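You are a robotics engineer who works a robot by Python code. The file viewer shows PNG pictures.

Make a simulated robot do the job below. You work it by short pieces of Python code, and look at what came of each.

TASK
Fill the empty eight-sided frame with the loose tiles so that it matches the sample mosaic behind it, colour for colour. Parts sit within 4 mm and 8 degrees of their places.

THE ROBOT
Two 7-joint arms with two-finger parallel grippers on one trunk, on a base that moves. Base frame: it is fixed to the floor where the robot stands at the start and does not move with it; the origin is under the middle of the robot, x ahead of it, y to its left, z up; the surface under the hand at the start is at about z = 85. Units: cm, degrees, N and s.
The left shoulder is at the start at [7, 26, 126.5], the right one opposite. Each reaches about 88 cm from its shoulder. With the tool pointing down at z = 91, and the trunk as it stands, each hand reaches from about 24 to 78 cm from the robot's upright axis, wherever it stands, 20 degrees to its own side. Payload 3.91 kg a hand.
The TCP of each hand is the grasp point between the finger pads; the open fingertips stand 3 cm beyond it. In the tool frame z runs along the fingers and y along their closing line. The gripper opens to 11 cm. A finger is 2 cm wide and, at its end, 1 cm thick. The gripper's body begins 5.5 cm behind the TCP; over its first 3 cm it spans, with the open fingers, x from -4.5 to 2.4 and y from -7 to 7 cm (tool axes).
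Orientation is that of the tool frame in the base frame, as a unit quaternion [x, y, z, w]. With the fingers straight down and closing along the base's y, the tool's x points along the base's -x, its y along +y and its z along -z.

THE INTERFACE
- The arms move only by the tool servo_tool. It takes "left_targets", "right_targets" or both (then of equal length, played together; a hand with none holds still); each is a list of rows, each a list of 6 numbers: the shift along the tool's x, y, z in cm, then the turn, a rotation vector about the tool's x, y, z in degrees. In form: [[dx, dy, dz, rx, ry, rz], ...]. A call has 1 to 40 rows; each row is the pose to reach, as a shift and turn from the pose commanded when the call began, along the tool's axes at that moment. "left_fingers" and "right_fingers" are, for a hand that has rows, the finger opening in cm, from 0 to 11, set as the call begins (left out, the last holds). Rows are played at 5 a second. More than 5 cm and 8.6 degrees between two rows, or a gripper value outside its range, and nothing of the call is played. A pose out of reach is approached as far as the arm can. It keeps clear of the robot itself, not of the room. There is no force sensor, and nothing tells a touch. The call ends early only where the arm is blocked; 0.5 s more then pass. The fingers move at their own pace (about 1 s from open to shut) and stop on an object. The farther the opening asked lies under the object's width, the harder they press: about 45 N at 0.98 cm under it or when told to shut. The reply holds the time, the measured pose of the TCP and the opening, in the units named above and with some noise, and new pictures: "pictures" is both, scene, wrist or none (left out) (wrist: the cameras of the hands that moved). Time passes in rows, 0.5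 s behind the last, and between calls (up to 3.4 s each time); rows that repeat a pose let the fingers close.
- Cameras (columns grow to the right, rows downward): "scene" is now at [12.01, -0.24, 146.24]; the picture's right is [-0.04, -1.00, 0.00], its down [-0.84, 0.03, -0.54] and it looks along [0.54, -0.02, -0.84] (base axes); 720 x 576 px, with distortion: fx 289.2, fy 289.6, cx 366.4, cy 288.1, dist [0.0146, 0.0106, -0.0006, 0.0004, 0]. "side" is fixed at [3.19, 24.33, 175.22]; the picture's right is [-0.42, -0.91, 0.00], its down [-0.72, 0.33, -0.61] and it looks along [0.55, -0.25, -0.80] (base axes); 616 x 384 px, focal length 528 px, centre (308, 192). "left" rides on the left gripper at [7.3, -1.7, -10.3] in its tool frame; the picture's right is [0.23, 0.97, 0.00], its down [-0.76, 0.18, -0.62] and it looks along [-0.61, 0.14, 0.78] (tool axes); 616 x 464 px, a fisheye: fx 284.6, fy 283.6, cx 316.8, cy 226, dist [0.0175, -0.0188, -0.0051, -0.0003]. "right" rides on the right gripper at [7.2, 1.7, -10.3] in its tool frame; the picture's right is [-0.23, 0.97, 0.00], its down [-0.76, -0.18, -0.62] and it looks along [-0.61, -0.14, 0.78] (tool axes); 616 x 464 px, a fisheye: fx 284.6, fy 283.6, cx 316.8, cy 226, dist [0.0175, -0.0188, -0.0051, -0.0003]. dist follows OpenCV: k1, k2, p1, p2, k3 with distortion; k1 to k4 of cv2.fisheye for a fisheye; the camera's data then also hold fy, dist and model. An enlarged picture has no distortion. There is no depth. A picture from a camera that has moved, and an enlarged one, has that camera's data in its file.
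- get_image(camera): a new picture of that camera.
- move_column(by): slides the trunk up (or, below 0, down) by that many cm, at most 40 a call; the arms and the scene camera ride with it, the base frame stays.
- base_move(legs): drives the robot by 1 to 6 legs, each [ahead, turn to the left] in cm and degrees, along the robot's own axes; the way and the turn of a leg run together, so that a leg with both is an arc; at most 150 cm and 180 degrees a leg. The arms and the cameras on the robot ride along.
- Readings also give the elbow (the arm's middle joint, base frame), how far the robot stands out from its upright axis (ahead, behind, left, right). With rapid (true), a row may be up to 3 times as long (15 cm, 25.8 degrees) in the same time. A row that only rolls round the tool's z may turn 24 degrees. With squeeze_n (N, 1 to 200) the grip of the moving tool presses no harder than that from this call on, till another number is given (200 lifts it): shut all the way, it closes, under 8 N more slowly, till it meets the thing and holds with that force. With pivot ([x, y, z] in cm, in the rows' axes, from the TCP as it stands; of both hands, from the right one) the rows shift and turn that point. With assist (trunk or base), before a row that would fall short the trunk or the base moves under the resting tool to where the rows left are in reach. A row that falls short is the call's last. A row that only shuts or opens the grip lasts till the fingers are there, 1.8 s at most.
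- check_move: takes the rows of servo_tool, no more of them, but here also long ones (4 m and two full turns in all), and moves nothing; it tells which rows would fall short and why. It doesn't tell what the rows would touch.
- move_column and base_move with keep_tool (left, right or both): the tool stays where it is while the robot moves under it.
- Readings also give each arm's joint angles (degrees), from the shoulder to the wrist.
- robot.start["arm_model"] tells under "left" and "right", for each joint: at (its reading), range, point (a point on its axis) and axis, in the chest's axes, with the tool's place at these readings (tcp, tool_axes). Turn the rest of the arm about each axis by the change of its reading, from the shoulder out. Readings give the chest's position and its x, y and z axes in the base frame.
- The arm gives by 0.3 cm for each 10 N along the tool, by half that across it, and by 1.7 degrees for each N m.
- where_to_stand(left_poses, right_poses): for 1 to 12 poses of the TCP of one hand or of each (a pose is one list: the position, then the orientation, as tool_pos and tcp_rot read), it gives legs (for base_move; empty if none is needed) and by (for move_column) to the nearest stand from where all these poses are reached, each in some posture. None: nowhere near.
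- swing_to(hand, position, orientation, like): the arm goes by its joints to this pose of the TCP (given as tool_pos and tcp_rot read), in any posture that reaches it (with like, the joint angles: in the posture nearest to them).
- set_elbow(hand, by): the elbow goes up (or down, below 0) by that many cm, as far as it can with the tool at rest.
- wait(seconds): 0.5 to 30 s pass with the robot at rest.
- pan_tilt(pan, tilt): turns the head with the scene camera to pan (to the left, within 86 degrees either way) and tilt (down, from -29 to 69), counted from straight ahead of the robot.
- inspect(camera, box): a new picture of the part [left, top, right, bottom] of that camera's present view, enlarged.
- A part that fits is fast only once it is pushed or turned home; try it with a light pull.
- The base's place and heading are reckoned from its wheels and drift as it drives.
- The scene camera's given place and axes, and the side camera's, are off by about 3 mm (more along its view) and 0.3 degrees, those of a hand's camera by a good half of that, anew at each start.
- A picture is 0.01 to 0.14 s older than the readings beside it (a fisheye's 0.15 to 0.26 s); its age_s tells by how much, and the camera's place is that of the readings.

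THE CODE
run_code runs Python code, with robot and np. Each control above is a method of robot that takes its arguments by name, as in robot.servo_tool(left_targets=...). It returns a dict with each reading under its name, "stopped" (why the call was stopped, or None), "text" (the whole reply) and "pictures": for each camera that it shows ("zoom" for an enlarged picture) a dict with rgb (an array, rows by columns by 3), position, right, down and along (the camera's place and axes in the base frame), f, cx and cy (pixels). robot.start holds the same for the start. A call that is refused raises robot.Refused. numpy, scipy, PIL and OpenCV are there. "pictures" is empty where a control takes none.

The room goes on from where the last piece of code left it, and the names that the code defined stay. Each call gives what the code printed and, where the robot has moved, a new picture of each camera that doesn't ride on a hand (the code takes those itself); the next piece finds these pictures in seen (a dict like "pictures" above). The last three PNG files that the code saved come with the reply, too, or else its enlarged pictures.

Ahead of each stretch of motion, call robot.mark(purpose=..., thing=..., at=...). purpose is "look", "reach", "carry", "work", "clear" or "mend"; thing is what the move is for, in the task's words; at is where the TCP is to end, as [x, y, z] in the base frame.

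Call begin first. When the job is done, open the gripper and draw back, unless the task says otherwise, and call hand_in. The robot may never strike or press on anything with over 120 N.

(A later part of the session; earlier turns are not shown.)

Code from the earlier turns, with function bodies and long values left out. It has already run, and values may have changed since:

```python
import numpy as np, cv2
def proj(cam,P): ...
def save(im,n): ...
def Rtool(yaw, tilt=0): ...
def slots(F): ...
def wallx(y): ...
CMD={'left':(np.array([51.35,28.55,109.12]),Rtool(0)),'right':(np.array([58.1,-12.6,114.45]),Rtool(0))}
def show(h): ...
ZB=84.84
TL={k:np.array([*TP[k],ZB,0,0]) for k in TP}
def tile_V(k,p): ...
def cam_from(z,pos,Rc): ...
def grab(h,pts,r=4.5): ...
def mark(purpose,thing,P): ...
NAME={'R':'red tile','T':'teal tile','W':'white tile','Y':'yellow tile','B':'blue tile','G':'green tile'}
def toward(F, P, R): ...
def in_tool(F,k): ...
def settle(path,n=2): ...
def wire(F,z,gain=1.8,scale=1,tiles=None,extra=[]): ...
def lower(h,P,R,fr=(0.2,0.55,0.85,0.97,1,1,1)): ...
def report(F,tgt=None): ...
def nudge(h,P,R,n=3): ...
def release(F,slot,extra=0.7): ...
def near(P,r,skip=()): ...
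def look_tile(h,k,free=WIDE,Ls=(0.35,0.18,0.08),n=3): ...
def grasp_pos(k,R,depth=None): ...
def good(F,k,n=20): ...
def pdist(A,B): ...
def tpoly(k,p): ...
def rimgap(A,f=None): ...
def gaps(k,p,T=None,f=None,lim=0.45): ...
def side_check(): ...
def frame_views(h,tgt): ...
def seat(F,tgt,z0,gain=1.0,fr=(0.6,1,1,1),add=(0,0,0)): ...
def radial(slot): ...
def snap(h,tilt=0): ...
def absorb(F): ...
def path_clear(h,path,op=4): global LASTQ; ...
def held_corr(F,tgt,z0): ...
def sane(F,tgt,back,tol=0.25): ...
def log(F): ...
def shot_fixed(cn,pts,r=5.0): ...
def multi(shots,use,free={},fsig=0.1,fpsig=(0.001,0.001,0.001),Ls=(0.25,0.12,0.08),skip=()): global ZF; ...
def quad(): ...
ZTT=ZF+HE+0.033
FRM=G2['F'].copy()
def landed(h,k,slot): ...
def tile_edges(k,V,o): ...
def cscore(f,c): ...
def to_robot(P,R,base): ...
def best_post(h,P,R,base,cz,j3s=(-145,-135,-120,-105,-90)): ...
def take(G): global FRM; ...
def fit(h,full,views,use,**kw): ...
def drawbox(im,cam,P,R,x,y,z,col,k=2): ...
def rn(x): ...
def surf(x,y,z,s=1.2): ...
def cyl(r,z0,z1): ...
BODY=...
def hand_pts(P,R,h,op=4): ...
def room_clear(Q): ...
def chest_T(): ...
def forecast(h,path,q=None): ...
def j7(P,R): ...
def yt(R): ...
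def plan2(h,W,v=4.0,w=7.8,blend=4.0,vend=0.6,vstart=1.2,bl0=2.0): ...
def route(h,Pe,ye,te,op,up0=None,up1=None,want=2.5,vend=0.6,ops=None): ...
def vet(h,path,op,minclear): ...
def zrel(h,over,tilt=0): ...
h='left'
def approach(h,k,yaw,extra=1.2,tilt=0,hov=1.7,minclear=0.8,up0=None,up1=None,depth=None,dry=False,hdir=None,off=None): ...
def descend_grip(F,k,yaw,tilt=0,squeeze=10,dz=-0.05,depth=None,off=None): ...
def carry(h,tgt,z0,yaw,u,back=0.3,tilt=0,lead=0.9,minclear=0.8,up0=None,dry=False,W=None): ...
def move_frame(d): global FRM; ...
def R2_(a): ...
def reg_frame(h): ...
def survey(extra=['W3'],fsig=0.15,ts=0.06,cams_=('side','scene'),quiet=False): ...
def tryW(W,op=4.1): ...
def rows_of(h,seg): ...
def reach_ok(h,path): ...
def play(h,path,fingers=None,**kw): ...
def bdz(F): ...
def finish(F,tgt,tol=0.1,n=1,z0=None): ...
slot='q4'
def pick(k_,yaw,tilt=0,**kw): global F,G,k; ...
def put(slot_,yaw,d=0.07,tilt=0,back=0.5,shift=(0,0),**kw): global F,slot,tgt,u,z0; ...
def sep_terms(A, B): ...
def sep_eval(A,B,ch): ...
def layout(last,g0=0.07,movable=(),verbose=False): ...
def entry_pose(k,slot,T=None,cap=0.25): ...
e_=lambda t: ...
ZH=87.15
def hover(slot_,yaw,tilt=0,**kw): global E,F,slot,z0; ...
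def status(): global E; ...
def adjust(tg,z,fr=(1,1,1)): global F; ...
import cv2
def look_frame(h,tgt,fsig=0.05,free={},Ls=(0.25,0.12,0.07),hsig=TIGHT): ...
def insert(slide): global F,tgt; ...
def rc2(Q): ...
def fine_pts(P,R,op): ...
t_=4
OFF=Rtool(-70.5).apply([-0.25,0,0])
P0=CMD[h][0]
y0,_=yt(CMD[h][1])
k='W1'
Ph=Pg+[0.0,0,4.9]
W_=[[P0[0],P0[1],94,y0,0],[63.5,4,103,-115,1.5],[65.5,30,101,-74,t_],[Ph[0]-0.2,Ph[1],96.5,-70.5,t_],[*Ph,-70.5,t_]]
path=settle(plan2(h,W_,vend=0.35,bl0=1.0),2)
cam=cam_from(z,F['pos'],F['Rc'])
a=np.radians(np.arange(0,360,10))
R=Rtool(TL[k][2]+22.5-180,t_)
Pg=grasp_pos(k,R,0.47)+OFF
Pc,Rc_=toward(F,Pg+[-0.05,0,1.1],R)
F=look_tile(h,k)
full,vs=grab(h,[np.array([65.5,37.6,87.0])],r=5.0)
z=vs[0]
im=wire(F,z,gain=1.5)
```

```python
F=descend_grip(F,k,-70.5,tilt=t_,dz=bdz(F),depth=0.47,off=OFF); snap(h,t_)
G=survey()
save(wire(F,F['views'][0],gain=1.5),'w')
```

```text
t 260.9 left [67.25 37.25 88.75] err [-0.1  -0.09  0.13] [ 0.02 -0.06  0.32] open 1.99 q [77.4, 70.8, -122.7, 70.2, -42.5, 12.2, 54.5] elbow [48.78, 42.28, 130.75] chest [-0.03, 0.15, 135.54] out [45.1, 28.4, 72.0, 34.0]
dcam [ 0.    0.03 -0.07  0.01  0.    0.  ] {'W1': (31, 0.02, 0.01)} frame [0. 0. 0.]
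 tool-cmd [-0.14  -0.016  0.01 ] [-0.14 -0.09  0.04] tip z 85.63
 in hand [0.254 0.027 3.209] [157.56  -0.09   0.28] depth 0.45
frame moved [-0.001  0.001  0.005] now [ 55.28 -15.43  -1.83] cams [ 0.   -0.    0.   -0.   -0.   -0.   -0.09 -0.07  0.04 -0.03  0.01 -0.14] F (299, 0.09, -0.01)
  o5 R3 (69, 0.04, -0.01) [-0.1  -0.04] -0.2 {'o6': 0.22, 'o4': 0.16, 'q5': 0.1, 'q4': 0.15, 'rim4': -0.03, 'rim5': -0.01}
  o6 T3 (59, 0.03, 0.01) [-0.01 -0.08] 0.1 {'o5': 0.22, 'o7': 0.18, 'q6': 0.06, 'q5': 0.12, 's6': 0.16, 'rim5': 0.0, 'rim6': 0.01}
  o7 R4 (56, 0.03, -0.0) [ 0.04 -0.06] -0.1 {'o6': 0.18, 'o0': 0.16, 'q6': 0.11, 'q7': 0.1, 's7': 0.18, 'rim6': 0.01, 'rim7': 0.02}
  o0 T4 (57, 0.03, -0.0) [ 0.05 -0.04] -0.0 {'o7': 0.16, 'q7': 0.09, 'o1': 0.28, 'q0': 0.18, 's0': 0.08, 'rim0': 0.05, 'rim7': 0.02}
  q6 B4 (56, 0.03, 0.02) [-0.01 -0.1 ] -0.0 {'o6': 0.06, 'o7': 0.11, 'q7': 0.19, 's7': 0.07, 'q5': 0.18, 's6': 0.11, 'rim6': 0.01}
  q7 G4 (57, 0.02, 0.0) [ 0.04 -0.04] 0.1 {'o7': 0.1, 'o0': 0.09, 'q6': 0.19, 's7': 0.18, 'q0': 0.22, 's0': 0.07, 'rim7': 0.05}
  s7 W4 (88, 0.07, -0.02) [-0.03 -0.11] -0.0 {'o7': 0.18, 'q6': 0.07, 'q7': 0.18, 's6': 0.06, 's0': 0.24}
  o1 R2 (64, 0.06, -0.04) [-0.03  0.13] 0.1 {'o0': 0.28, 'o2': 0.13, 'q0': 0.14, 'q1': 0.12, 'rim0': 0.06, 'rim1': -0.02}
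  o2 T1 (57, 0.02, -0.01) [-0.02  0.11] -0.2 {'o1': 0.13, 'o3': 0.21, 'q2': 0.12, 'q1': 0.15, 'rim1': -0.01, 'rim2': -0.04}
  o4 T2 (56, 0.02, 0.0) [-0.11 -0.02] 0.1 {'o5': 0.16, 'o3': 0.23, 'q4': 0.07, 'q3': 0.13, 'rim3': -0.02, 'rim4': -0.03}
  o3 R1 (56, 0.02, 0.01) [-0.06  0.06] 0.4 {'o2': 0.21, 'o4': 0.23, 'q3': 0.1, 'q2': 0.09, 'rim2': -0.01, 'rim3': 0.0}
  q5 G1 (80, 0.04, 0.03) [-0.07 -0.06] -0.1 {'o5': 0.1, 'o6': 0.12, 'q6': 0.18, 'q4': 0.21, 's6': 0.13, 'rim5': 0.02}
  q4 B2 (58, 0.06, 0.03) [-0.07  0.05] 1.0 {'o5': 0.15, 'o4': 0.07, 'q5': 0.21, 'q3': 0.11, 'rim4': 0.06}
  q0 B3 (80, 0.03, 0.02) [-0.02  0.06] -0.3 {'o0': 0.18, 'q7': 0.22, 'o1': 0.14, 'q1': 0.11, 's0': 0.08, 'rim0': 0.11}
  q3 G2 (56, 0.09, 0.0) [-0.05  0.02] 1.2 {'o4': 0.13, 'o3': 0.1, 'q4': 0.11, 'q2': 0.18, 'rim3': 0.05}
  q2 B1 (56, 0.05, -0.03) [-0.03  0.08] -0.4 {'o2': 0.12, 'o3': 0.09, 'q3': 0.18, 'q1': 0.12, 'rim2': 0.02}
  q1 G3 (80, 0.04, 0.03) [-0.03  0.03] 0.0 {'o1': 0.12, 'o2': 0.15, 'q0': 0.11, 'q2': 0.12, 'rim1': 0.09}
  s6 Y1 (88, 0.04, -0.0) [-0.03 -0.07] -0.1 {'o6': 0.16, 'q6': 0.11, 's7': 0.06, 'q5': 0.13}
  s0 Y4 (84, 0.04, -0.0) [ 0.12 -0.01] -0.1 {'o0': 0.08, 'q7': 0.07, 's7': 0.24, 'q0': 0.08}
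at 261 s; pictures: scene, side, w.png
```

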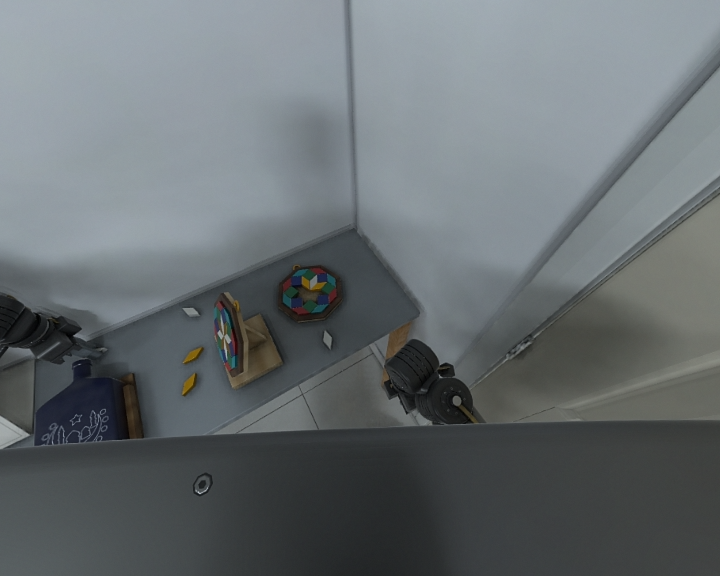

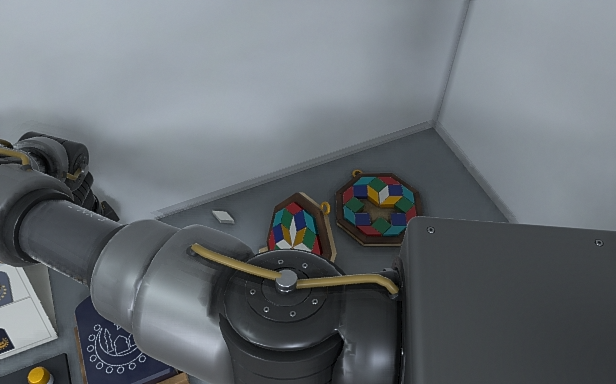

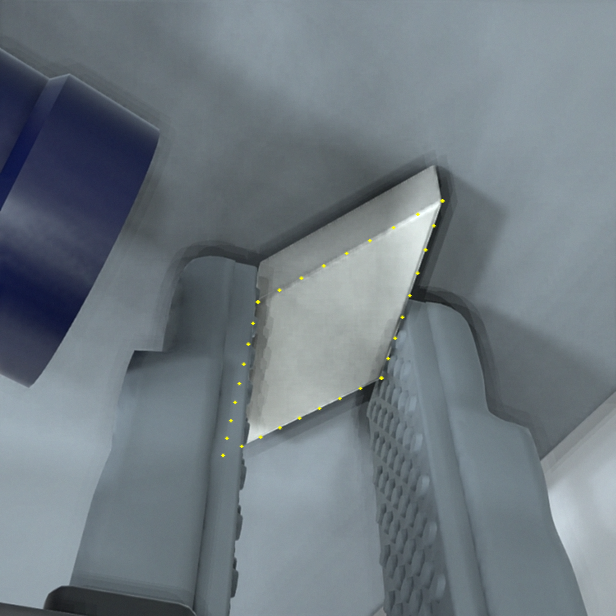

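```python
take(G); P0=CMD[h][0]; y0,_=yt(CMD[h][1])
W_=[[P0[0]-0.05,P0[1]-0.2,95,y0,t_],[65.3,28,101,y0-4,t_],[63.5,4,103,-97,t_],[58.5,-11,98,-112,t_]]
E=entry_pose(k,'s1'); z0=zrel(h,ZTT,t_)
p_=carry(h,E,z0,-113.7,[0,0],back=ZH-z0,tilt=t_,W=W_,minclear=0.5,dry=True)
print([rc2(fine_pts(p,R_,2.04)) for p,R_ in p_[:7]])
assert min(min(rc2(fine_pts(p,R_,2.04))) for p,R_ in p_[:7])>0.7
hover('s1',-113.7,tilt=t_,W=W_,minclear=0.5)
```

```text
[[67.0, 37.0, 95.0, -71.0, 4.0], [65.0, 28.0, 101.0, -75.0, 4.0], [64.0, 4.0, 103.0, -97.0, 4.0], [58.0, -11.0, 98.0, -112.0, 4.0], [57.0, -14.0, 93.0, -115.0, 4.0], [57.0, -14.0, 92.0, -115.0, 4.0]]
25 rows {'back': 0.9, 'right': 23.0, 'sample': 4.5, 'flask': 0.9, 'card': 2.5, 'elbow': 42.3, 'j5': 2.9, 'fore': 7.6} q [  82.   17. -116.   75.  -57.    1.   65.]
[(0.93, 0.92, 2.5), (0.95, 1.43, 2.7), (1.11, 2.94, 3.9), (1.7, 6.0, 7.1), (2.34, 9.44, 10.5), (2.84, 12.75, 14.0), (3.16, 16.0, 17.5)]
entry [ 57.04 -13.64  43.03] {'s7': 0.23, 'o1': 0.45, 'q0': 0.23, 'q1': 0.13, 's6': 0.19, 's0': 0.13}
[[67.0, 37.0, 95.0, -71.0, 4.0], [65.0, 28.0, 101.0, -75.0, 4.0], [64.0, 4.0, 103.0, -97.0, 4.0], [58.0, -11.0, 98.0, -112.0, 4.0], [57.0, -14.0, 93.0, -115.0, 4.0], [57.0, -14.0, 92.0, -115.0, 4.0]]
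25 rows {'back': 0.9, 'right': 23.0, 'sample': 4.5, 'flask': 0.9, 'card': 2.5, 'elbow': 42.3, 'j5': 2.9, 'fore': 7.6} q [  82.   17. -116.   75.  -57.    1.   65.]
t 266.0 left [ 56.98 -13.69  91.09] err [-0.02 -0.04  0.15] [0.05 0.12 0.09] open 1.99 q [81.7, 17.1, -115.1, 75.8, -57.8, 0.6, 65.3] elbow [54.78, 8.35, 129.09] chest [-0.03, 0.1, 135.59] out [62.0, 28.4, 42.6, 34.0]
dcam [ 0.13  0.23 -0.06 -0.14  0.03  0.03] {'Y4': (7, 0.01, -0.0), 'G3': (28, 0.01, 0.01), 'B3': (21, 0.02, 0.01), 'W4': (13, 0.06, -0.03), 'R2': (42, 0.07, 0.07), 'B1': (28, 0.02, -0.0), 'G4': (5, 0.02, 0.02), 'Y1': (23, 0.02, -0.01), 'T1': (28, 0.02, 0.01), 'T4': (42, 0.03, -0.03), 'G2': (36, 0.04, 0.01), 'R1': (28, 0.06, -0.06), 'R4': (9, 0.01, -0.01), 'B2': (9, 0.12, 0.05), 'T2': (11, 0.02, -0.02), 'W1': (24, 0.02, 0.02), 'F': (123, 0.13, 0.04)} frame [-0.002  0.     0.005]
 tool-cmd [-0.057  0.015  0.198] [-0.33  0.18 -0.04] tip z 88.14
 held W1 [ 56.97 -13.64  43.    87.35  -0.33   0.18] dheld [ 0.   -0.    0.    0.   -0.01 -0.01]
 err [-0.069 -0.   ] -0.04
 gaps {'s7': 0.26, 'q0': 0.29, 'q1': 0.1, 's6': 0.22, 's0': 0.16}
entry now [ 57.04 -13.64  43.06] {'s7': 0.23, 'q0': 0.22, 'q1': 0.12, 's6': 0.19, 's0': 0.13} 
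 err [-0.067  0.005] -0.06 z [87.35 -0.33  0.18] z0 86.38
at 266 s; pictures: scene, side, w.png
```

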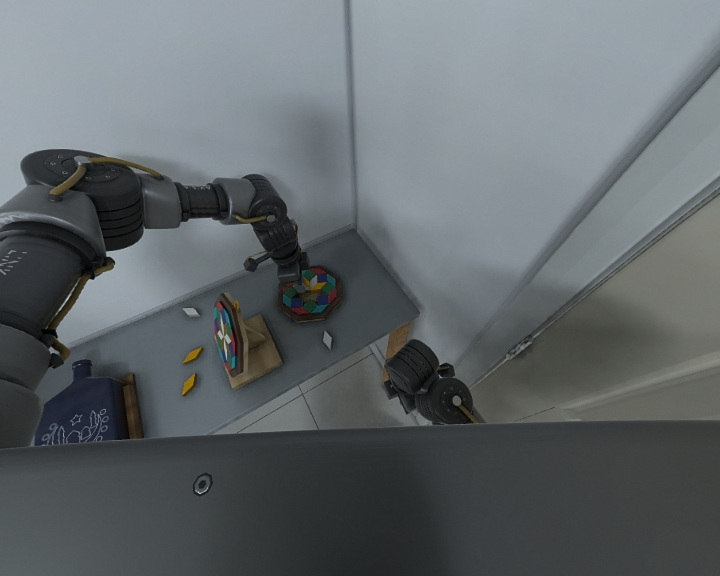

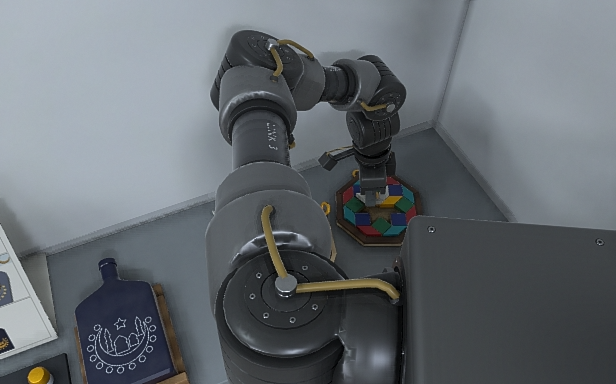

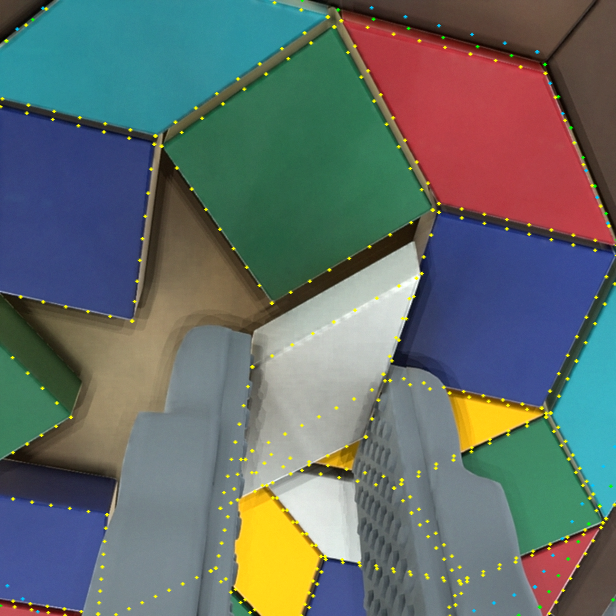

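```python
insert(e_(43.2-22.5)*0.36)
```

```text
step [ 0.067 -0.005 -0.963] slide [0.34 0.13]
dcam [ 0.06  0.06 -0.05 -0.11  0.02 -0.02] {'Y4': (9, 0.01, -0.0), 'B3': (15, 0.02, 0.02), 'G3': (25, 0.02, -0.02), 'R2': (42, 0.06, 0.06), 'W4': (14, 0.02, -0.02), 'G4': (3, 0.02, 0.02), 'B1': (28, 0.02, -0.01), 'T4': (42, 0.03, -0.02), 'T1': (28, 0.01, -0.0), 'Y1': (8, 0.01, -0.01), 'G2': (38, 0.02, 0.01), 'R4': (5, 0.05, -0.05), 'R1': (28, 0.02, -0.02), 'B2': (10, 0.14, 0.13), 'T2': (14, 0.03, -0.03), 'W1': (14, 0.02, -0.01), 'F': (133, 0.1, 0.03)} frame [-0.001 -0.001  0.006]
 tool-cmd [-0.086  0.003  0.224] [-0.29  0.13 -0.09] tip z 87.20
 held W1 [ 57.35 -13.53  42.95  86.41  -0.3    0.14] dheld [-0.   -0.    0.   -0.   -0.01 -0.01]
 err [-0.026 -0.013] -0.11
 gaps {'s7': 0.27, 'o1': 0.2, 'q0': 0.0, 'q1': 0.14, 's6': 0.23, 's0': 0.13}
at 268 s; pictures: scene, side, w.png
```

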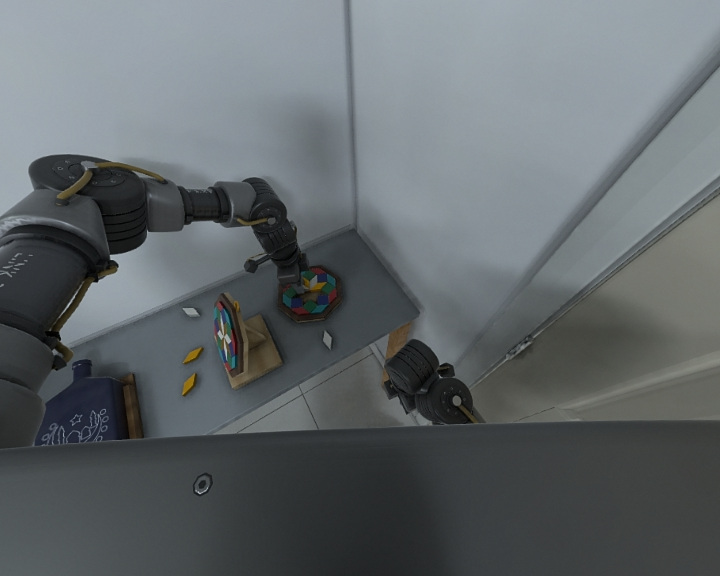

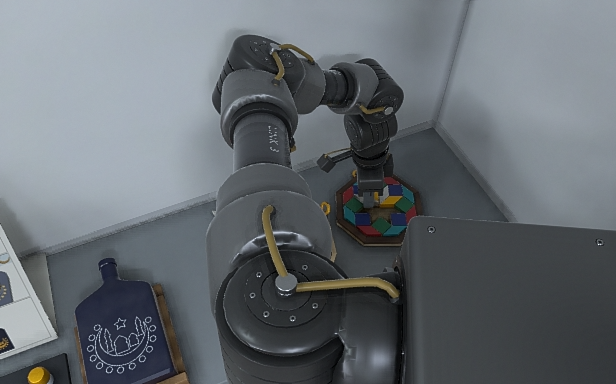

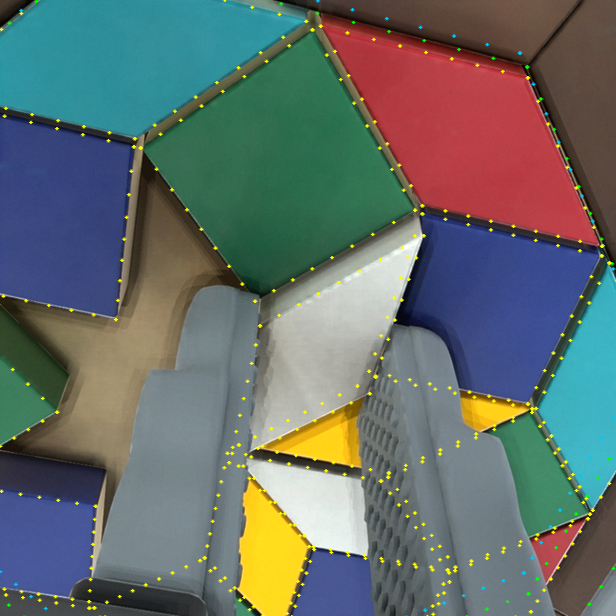

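```python
absorb(F); release(F,slot); F=landed(h,k,slot)
save(wire(F,F['views'][0]),'landed')
assert np.linalg.norm(TL[k][:2]-slots(FRM)[slot][0][:2])<0.22 and F['stat'][k][1]<0.15
pick('Y2',-49,depth=0.42)
```

```text
landed W1 [ 0.    0.03 -0.27] (28, 0.03, 0.01) vs slot [0.05 0.03] {'s7': 0.29, 'o1': 0.17, 'q0': 0.03, 'q1': 0.12, 's6': 0.23, 's0': 0.14}
[[57.0, -14.0, 93.0, -115.0, 4.0], [61.0, 4.0, 108.0, -78.0, 2.0], [54.0, 17.0, 97.0, -49.0, 0.0], [54.0, 17.0, 90.0, -49.0, 0.0]]
19 rows {'back': 7.3, 'right': 23.2, 'sample': 2.5, 'flask': 10.1, 'card': 27.1, 'elbow': 42.6, 'j5': 8.1, 'fore': 13.2} q [  77.   61. -115.  110.  -57.  -18.  116.]
t 272.0 left [53.71 17.22 90.27] err [-0.19  0.02 -0.02] [-0.05 -0.1  -0.03] open 3.22 q [79.3, 60.9, -118.1, 111.0, -55.9, -17.6, 116.7] elbow [52.06, 36.6, 130.03] chest [0.06, 0.02, 135.35] out [46.0, 28.4, 65.7, 34.0]
dcam [-0.06  0.13 -0.12  0.03  0.02  0.01] {'Y2': (42, 0.02, 0.01), 'Y3': (28, 0.02, 0.0)} frame [0. 0. 0.]
 tool-cmd [-0.252  0.091  0.17 ] [-0.04 -0.21 -0.17] tip z 87.46
 tile moved [0.01 0.   0.08]
t 274.5 left [54.21 17.03 88.65] err [ 0.04 -0.08  0.1 ] [ 0.05 -0.    0.11] open 1.97 q [76.8, 59.4, -117.9, 107.7, -53.8, -17.4, 115.3] elbow [52.28, 36.17, 129.35] chest [0.07, 0.01, 135.35] out [46.5, 28.4, 65.2, 34.0]
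dcam [-0.09  0.07 -0.02  0.01  0.02  0.01] {'Y2': (30, 0.0, 0.0), 'Y3': (28, 0.02, 0.01)} frame [0. 0. 0.]
 tool-cmd [-0.11   0.01   0.042] [ 0.02 -0.14 -0.04] tip z 85.60
 in hand [0.158 0.018 3.188] [-22.59   0.    -0.09] depth 0.42
frame moved [ 0.    -0.001 -0.007] now [ 55.28 -15.43  -1.84] cams [ 0.   -0.    0.   -0.   -0.   -0.   -0.11 -0.08  0.04 -0.02  0.01 -0.14] F (298, 0.08, -0.02)
  o5 R3 (69, 0.04, -0.01) [-0.1  -0.04] -0.3 {'o6': 0.22, 'o4': 0.17, 'q5': 0.1, 'q4': 0.15, 'rim4': -0.02, 'rim5': -0.01}
  o6 T3 (59, 0.03, 0.01) [-0.01 -0.08] 0.1 {'o5': 0.22, 'o7': 0.18, 'q6': 0.06, 'q5': 0.12, 's6': 0.16, 'rim5': 0.0, 'rim6': 0.01}
  o7 R4 (56, 0.02, -0.0) [ 0.04 -0.06] -0.1 {'o6': 0.18, 'o0': 0.16, 'q6': 0.11, 'q7': 0.1, 's7': 0.18, 'rim6': 0.02, 'rim7': 0.02}
  o0 T4 (57, 0.02, 0.0) [ 0.05 -0.04] -0.1 {'o7': 0.16, 'q7': 0.08, 'o1': 0.28, 'q0': 0.12, 's0': 0.09, 'rim0': 0.05, 'rim7': 0.02}
  q6 B4 (56, 0.04, 0.03) [-0.01 -0.1 ] -0.1 {'o6': 0.06, 'o7': 0.11, 'q7': 0.19, 's7': 0.06, 'q5': 0.18, 's6': 0.11, 'rim6': 0.01}
  q7 G4 (57, 0.02, 0.0) [ 0.04 -0.04] 0.1 {'o7': 0.1, 'o0': 0.08, 'q6': 0.19, 's7': 0.18, 'q0': 0.17, 's0': 0.07, 'rim7': 0.05}
  s7 W4 (89, 0.1, -0.02) [-0.03 -0.11] -0.0 {'o7': 0.18, 'q6': 0.06, 'q7': 0.18, 's6': 0.06, 's0': 0.23}
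  o1 R2 (57, 0.03, -0.01) [-0.03  0.13] 0.2 {'o0': 0.28, 'o2': 0.13, 'q0': 0.14, 'q1': 0.12, 's1': 0.17, 'rim0': 0.06, 'rim1': -0.03}
  o2 T1 (56, 0.02, -0.0) [-0.02  0.12] -0.2 {'o1': 0.13, 'o3': 0.21, 'q2': 0.13, 'q1': 0.14, 'rim1': -0.02, 'rim2': -0.04}
  o4 T2 (56, 0.02, -0.01) [-0.11 -0.02] 0.1 {'o5': 0.17, 'o3': 0.23, 'q4': 0.08, 'q3': 0.13, 'rim3': -0.02, 'rim4': -0.03}
  o3 R1 (56, 0.03, 0.0) [-0.06  0.06] 0.4 {'o2': 0.21, 'o4': 0.23, 'q3': 0.1, 'q2': 0.09, 'rim2': -0.01, 'rim3': 0.0}
  q5 G1 (80, 0.03, 0.01) [-0.07 -0.06] -0.1 {'o5': 0.1, 'o6': 0.12, 'q6': 0.18, 'q4': 0.21, 's6': 0.12, 'rim5': 0.02}
  q4 B2 (59, 0.04, 0.03) [-0.06  0.05] 0.8 {'o5': 0.15, 'o4': 0.08, 'q5': 0.21, 'q3': 0.11, 'rim4': 0.06}
  q0 B3 (56, 0.04, 0.01) [0.04 0.03] -0.3 {'o0': 0.12, 'q7': 0.17, 'o1': 0.14, 'q1': 0.19, 's0': 0.1, 's1': 0.09, 'rim0': 0.05}
  q3 G2 (56, 0.09, 0.02) [-0.05  0.02] 1.1 {'o4': 0.13, 'o3': 0.1, 'q4': 0.11, 'q2': 0.18, 'rim3': 0.05}
  q2 B1 (56, 0.04, -0.02) [-0.03  0.08] -0.3 {'o2': 0.13, 'o3': 0.09, 'q3': 0.18, 'q1': 0.12, 'rim2': 0.02}
  q1 G3 (80, 0.03, 0.03) [-0.03  0.04] 0.1 {'o1': 0.12, 'o2': 0.14, 'q0': 0.19, 'q2': 0.12, 's1': 0.09, 'rim1': 0.08}
  s6 Y1 (87, 0.04, 0.0) [-0.03 -0.06] 0.0 {'o6': 0.16, 'q6': 0.11, 's7': 0.06, 'q5': 0.12, 's0': 0.29, 's1': 0.25}
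  s0 Y4 (58, 0.04, -0.01) [ 0.11 -0.01] -0.4 {'o0': 0.09, 'q7': 0.07, 's7': 0.23, 'q0': 0.1, 's6': 0.29, 's1': 0.16}
  s1 W1 (86, 0.03, -0.0) [0.05 0.06] -0.2 {'o1': 0.17, 'q0': 0.09, 'q1': 0.09, 's6': 0.25, 's0': 0.16}
at 275 s; pictures: scene, side, landed.png, w.png
```

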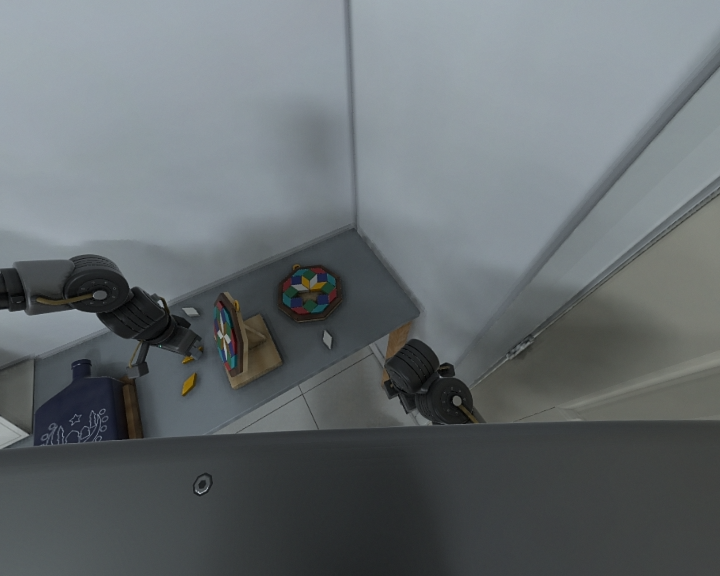

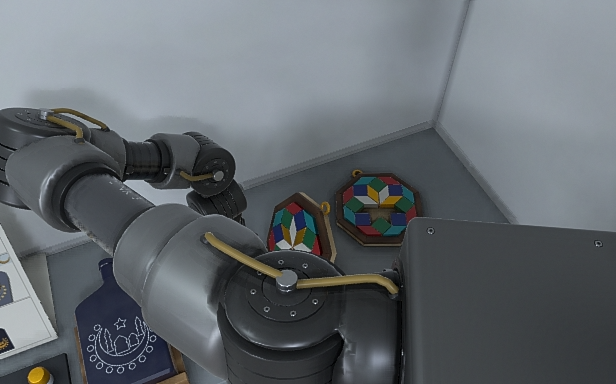

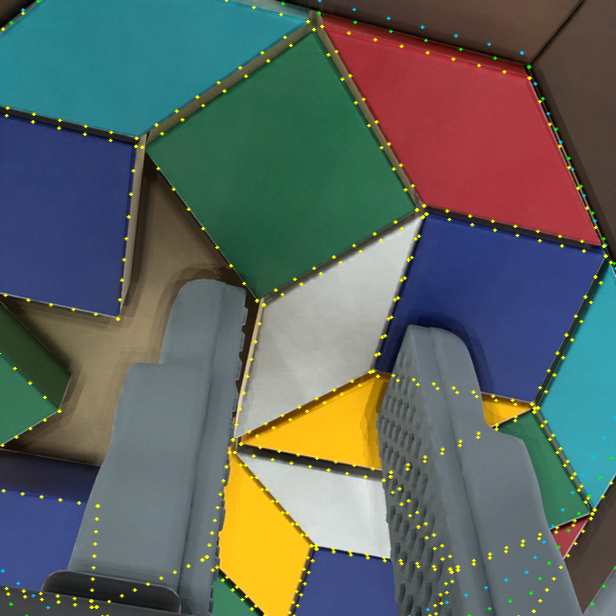

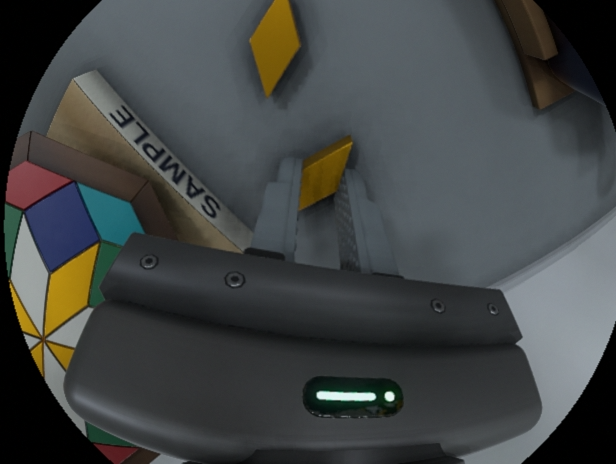

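```python
take(G); hover('s2',-68.7)
```

```text
entry [ 55.24 -12.83  87.86] {'s7': 0.21, 'o2': 0.44, 'q2': 0.12, 'q1': 0.23, 's6': 0.14, 's0': 0.29, 's1': 0.14}
[[54.0, 17.0, 97.0, -49.0, -0.0], [64.0, 4.0, 108.0, -58.0, -0.0], [55.0, -13.0, 93.0, -70.0, 0.0], [55.0, -13.0, 92.0, -70.0, 0.0]]
22 rows {'back': 4.7, 'right': 22.8, 'sample': 2.7, 'flask': 9.9, 'card': 27.1, 'elbow': 41.8, 'j5': 5.9, 'fore': 12.3} q [  81.   16. -113.   79.  -63.   -4.  114.]
t 279.0 left [ 55.12 -13.13  90.99] err [-0.15 -0.14  0.08] [ 0.12 -0.23  0.13] open 1.98 q [82.1, 15.5, -115.7, 79.5, -61.5, -2.9, 115.3] elbow [54.53, 7.4, 129.02] chest [0.07, -0.01, 135.4] out [60.1, 28.4, 41.4, 34.0]
dcam [ 0.06  0.08 -0.12 -0.16  0.06  0.05] {'W1': (7, 0.02, 0.02), 'B1': (28, 0.04, 0.01), 'G3': (22, 0.02, 0.01), 'Y4': (14, 0.01, 0.0), 'T1': (42, 0.05, 0.04), 'G2': (28, 0.54, 0.54), 'B3': (5, 0.01, -0.01), 'W4': (12, 0.02, 0.0), 'R1': (28, 0.04, 0.02), 'R2': (42, 0.02, 0.01), 'B2': (34, 0.03, -0.03), 'T2': (28, 0.07, -0.07), 'T4': (7, 0.01, -0.01), 'G1': (9, 0.03, -0.01), 'R3': (11, 0.02, -0.02), 'Y2': (24, 0.5, 0.41), 'F': (121, 0.06, -0.0)} frame [-0.001  0.001  0.001]
 tool-cmd [-0.196 -0.058  0.144] [-0.05 -0.46  0.2 ] tip z 88.05
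 held Y2 [ 55.07 -12.89 -91.93  87.29  -0.06  -0.46] dheld [ 0.   -0.01  0.   -0.   -0.01 -0.02]
 err [-0.179 -0.06 ] 0.22
 gaps {'s7': 0.34, 'q2': -0.04, 'q1': 0.42, 's6': 0.26, 's0': 0.42, 's1': 0.28}
entry now [ 55.24 -12.85  87.79] {'s7': 0.21, 'q2': 0.12, 'q1': 0.23, 's6': 0.13, 's0': 0.29, 's1': 0.14} 
 err [-0.178 -0.047] 0.29 z [87.29 -0.06 -0.46] z0 86.35
at 279 s; pictures: scene, side, w.png
```

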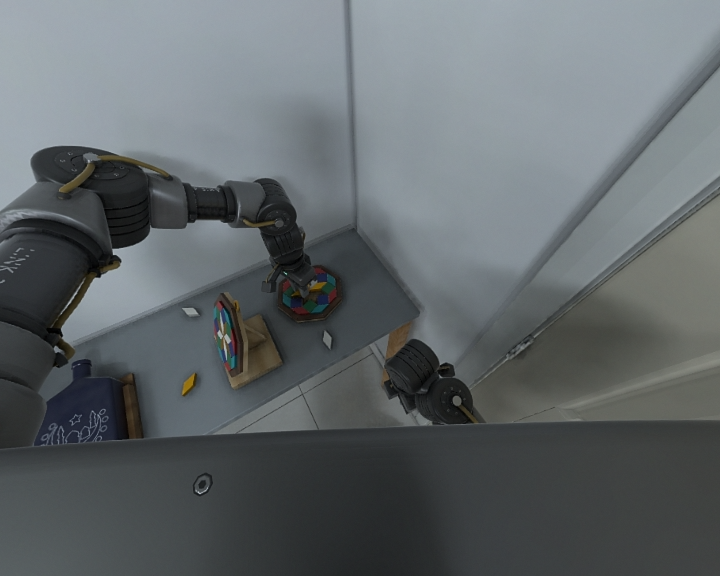

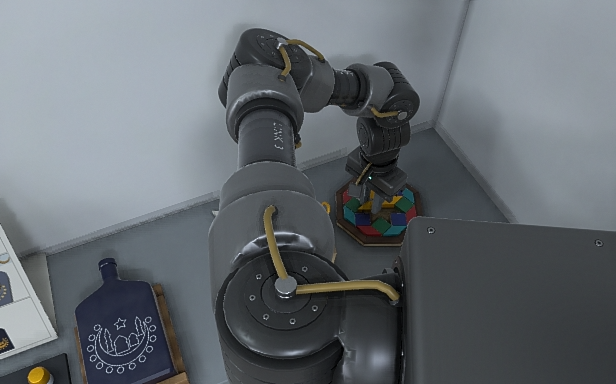

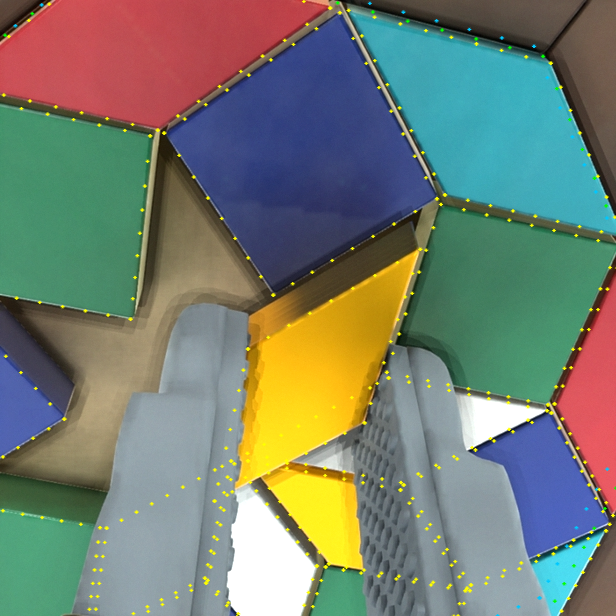

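```python
def closeup():
    full,vs=grab(h,[np.r_[F['T'][k][:2],F['T'][k][3]+0.7]],r=2.6)
    save(np.hstack([cv2.resize(np.clip(vs[0]['rgb']*1.5,0,255).astype(np.uint8),(800,800),interpolation=cv2.INTER_CUBIC),cv2.resize(wire(F,vs[0],gain=1.5,extra=[tile_V(k,F['T'][k])[4:]]),(800,800))]),'w')
closeup()
for m,r in zip(F['M'],F['res']):
    if m['k']==k: print(m['a'],m['b'],len(r),np.round(np.median(r)*10,2))
```

```text
0 1 3 -0.05
1 2 7 -0.04
6 7 14 0.96
at 279 s; pictures: w.png
```

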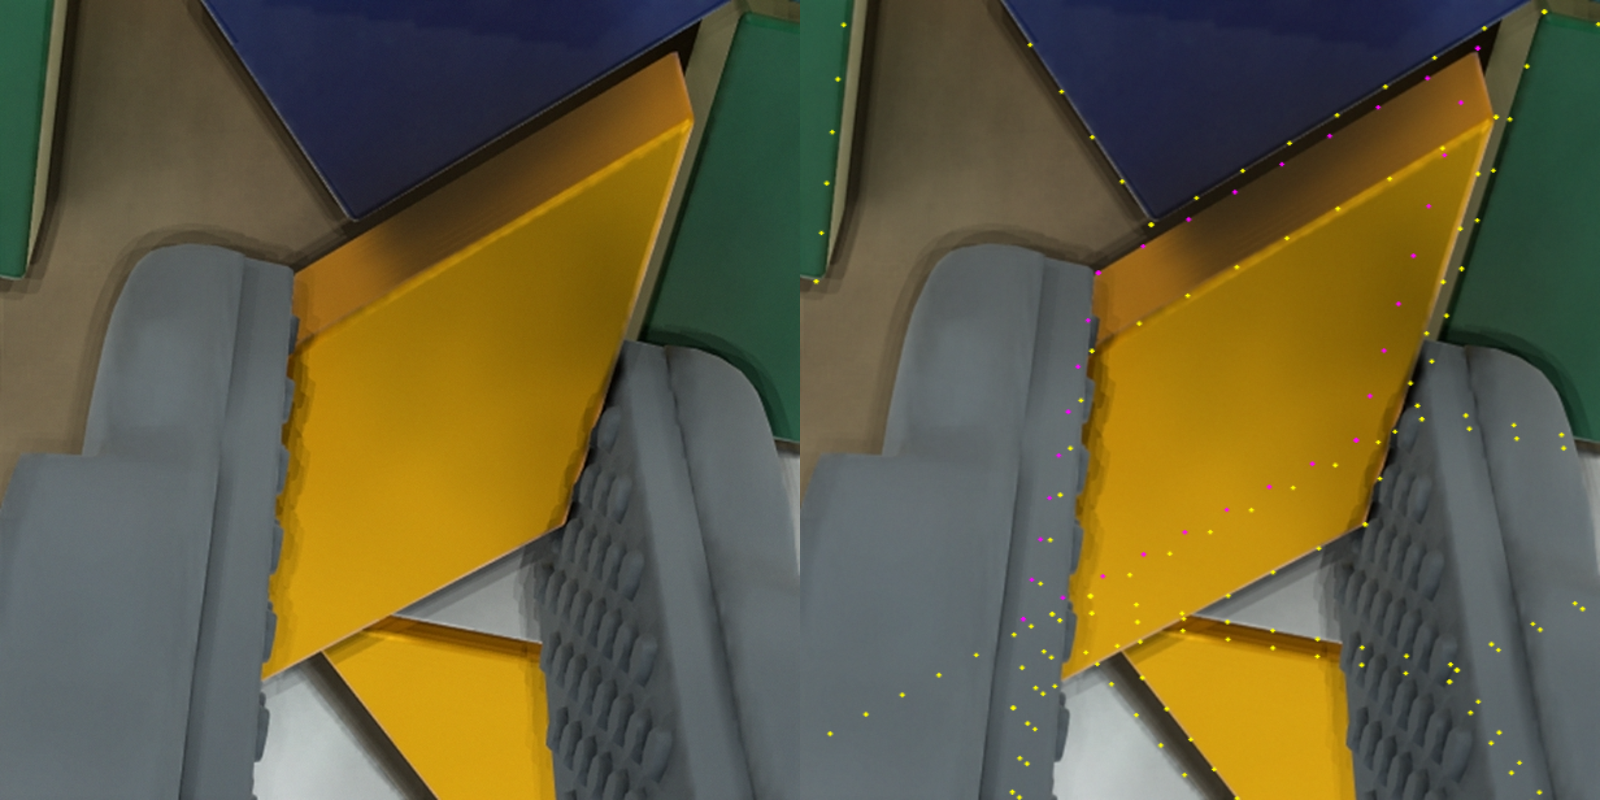

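```python
adjust(E,87.14)
```

```text
step [ 0.178  0.047 -0.151] 0.0
dcam [ 0.03  0.1  -0.11 -0.19  0.02  0.02] {'W1': (7, 0.03, 0.0), 'B1': (28, 0.02, 0.0), 'G3': (21, 0.02, -0.01), 'Y4': (15, 0.01, -0.0), 'T1': (42, 0.07, 0.06), 'G2': (28, 0.51, 0.51), 'B3': (3, 0.1, -0.1), 'W4': (9, 0.02, -0.0), 'R1': (28, 0.04, 0.01), 'R2': (42, 0.04, 0.04), 'B2': (37, 0.04, -0.04), 'T2': (28, 0.03, -0.02), 'T4': (5, 0.07, -0.07), 'G1': (10, 0.02, 0.01), 'R3': (12, 0.03, -0.03), 'Y2': (13, 0.08, -0.06), 'F': (121, 0.07, -0.0)} frame [-0.     0.    -0.002]
 tool-cmd [-0.14   0.021  0.182] [-0.1  -0.39  0.16] tip z 87.94
 held Y2 [ 55.3  -12.77 -91.96  87.18  -0.11  -0.4 ] dheld [ 0.   -0.01  0.   -0.   -0.01 -0.02]
 err [0.053 0.076] 0.25
 gaps {'s7': 0.18, 'o2': 0.35, 'q2': 0.12, 'q1': 0.15, 's6': 0.11, 's0': 0.26, 's1': 0.12}
entry now [ 55.24 -12.86  87.73] {'s7': 0.21, 'q2': 0.11, 'q1': 0.22, 's6': 0.14, 's0': 0.29, 's1': 0.14} 
 err [0.058 0.087] 0.31 z [87.18 -0.11 -0.4 ] z0 86.35
at 280 s; pictures: scene, side, w.png
```

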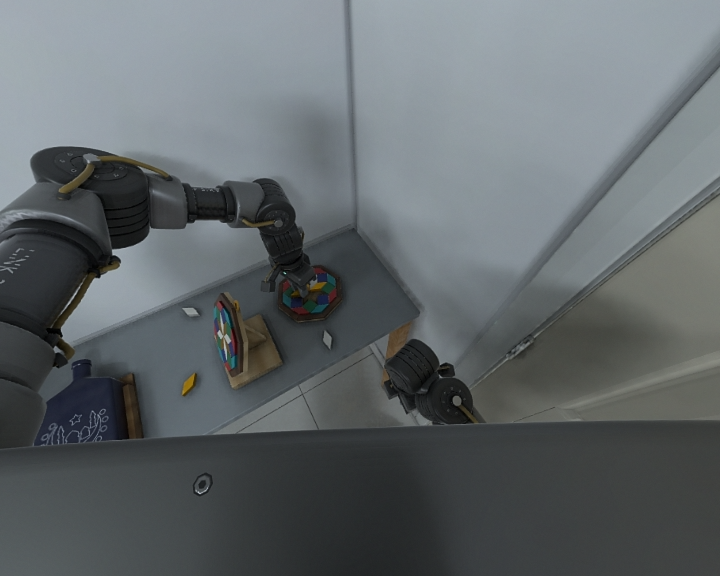

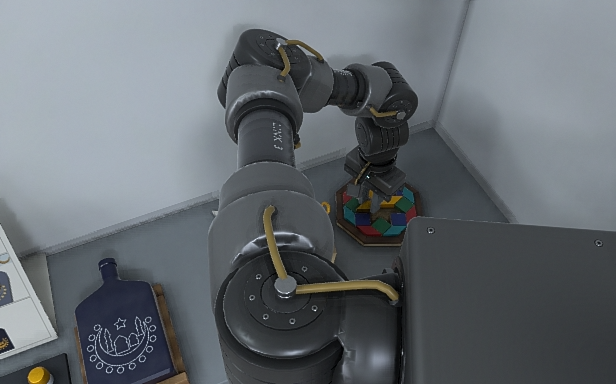

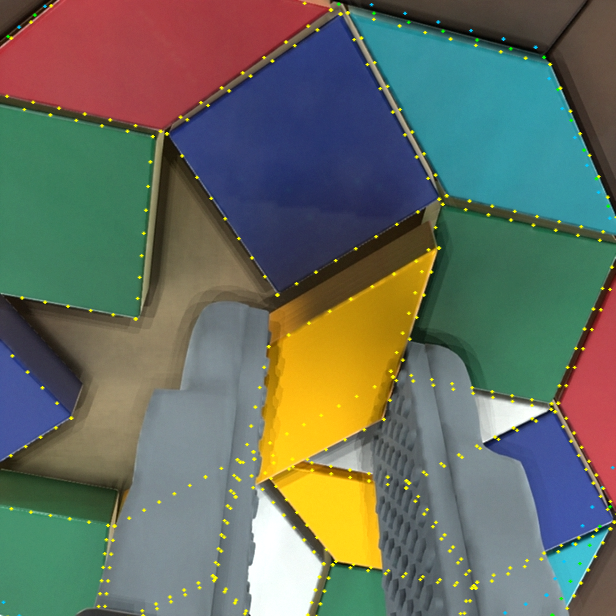

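```python
E=F['T'][k][:3].copy(); insert(e_(88.2-22.5)*0.26)
```

```text
step [ 0.     0.    -0.825] slide [0.11 0.24]
dcam [ 0.1   0.05 -0.11 -0.16 -0.03  0.04] {'W1': (9, 0.01, -0.0), 'G3': (14, 0.04, 0.04), 'B1': (25, 0.01, -0.01), 'T1': (42, 0.03, 0.02), 'Y4': (14, 0.0, 0.0), 'B3': (2, 0.15, -0.15), 'G2': (28, 0.45, 0.45), 'R2': (42, 0.05, 0.05), 'R1': (28, 0.03, 0.01), 'W4': (4, 0.02, -0.01), 'B2': (38, 0.03, -0.02), 'T4': (4, 0.11, -0.11), 'T2': (28, 0.03, -0.0), 'G1': (11, 0.03, 0.02), 'R3': (12, 0.02, -0.02), 'Y2': (14, 0.08, -0.08), 'F': (121, 0.06, -0.01)} frame [-0. -0.  0.]
 tool-cmd [-0.104 -0.058  0.198] [-0.22 -0.43  0.21] tip z 87.13
 held Y2 [ 55.44 -12.62 -91.92  86.37  -0.22  -0.43] dheld [ 0.   -0.01  0.   -0.01 -0.01 -0.01]
 err [ 0.038 -0.086] 0.05
 gaps {'o2': 0.22, 'q2': 0.19, 'q1': -0.01, 's6': 0.21, 's0': 0.19, 's1': 0.05}
at 281 s; pictures: scene, side, w.png
```

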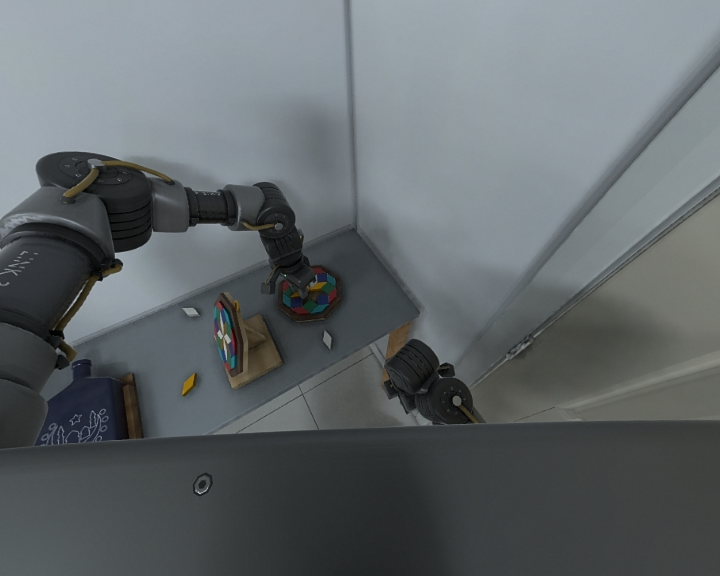

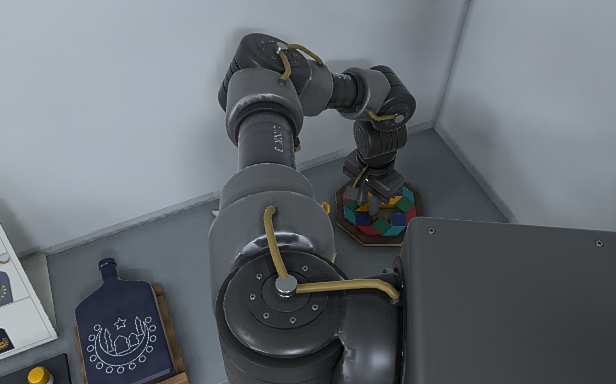

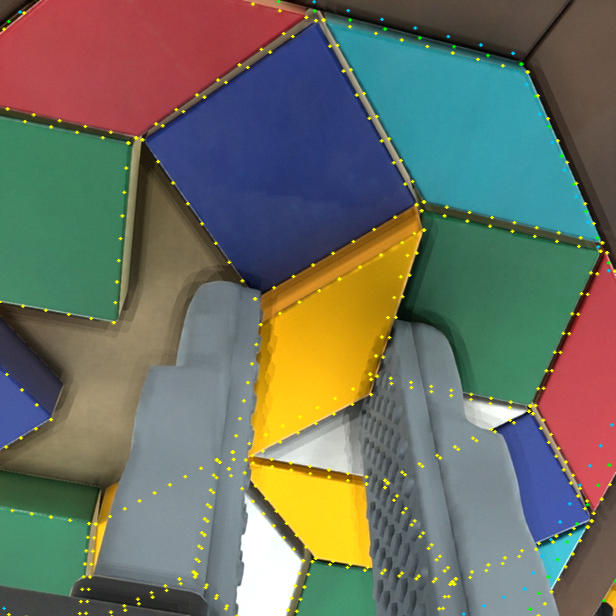

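```python
absorb(F); release(F,slot); F=landed(h,k,slot)
save(wire(F,F['views'][0]),'landed')
print(TL['W2'])
for t_ in (0,3):
    try: approach(h,'W2',15.6,tilt=t_,dry=True)
    except AssertionError as e: print('FAIL',str(e)[:300])
    R=Rtool(15.6,t_); print(room_clear(hand_pts(grasp_pos('W2',R),R,h,3.2)))
R=Rtool(-203); print('Y3',room_clear(hand_pts(grasp_pos('Y3',R),R,h,3.2)))
```

```text
landed Y2 [-0.06  0.14 -1.05] (25, 0.04, -0.02) vs slot [0.02 0.19] {'s7': 0.42, 'o2': 0.09, 'q2': 0.1, 'q1': -0.05, 's6': 0.2, 's0': 0.36, 's1': 0.16}
[66.64971085 14.67812664 38.06788711 84.84        0.          0.        ]
[[56.0, -13.0, 93.0, -70.0, 0.0], [62.0, 4.0, 108.0, -22.0, 0.0], [67.0, 15.0, 93.0, 16.0, 0.0], [67.0, 15.0, 90.0, 16.0, 0.0]]
19 rows {'back': 2.0, 'right': 23.2, 'sample': 2.5, 'flask': 13.5, 'card': 28.9, 'elbow': 41.9, 'j5': 1.4, 'fore': 12.9} q [  78.   51. -110.   80.  -59.   -3.  165.]
{'back': 2.0, 'right': 49.8, 'sample': 2.8, 'flask': 12.9, 'card': 29.0}
[[56.0, -13.0, 93.0, -70.0, 0.0], [64.0, 4.0, 108.0, -21.0, 2.0], [66.0, 15.0, 93.0, 16.0, 3.0], [66.0, 15.0, 90.0, 16.0, 3.0]]
19 rows {'back': 2.9, 'right': 23.2, 'sample': 2.6, 'flask': 13.4, 'card': 29.1, 'elbow': 41.9, 'j5': 2.4, 'fore': 12.9} q [  78.   52. -110.   83.  -59.   -7.  167.]
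{'back': 2.9, 'right': 49.6, 'sample': 2.3, 'flask': 12.9, 'card': 29.2}
Y3 {'back': 16.6, 'right': 54.4, 'sample': 4.3, 'flask': 6.6, 'card': 26.0}
at 282 s; pictures: scene, side, landed.png
```

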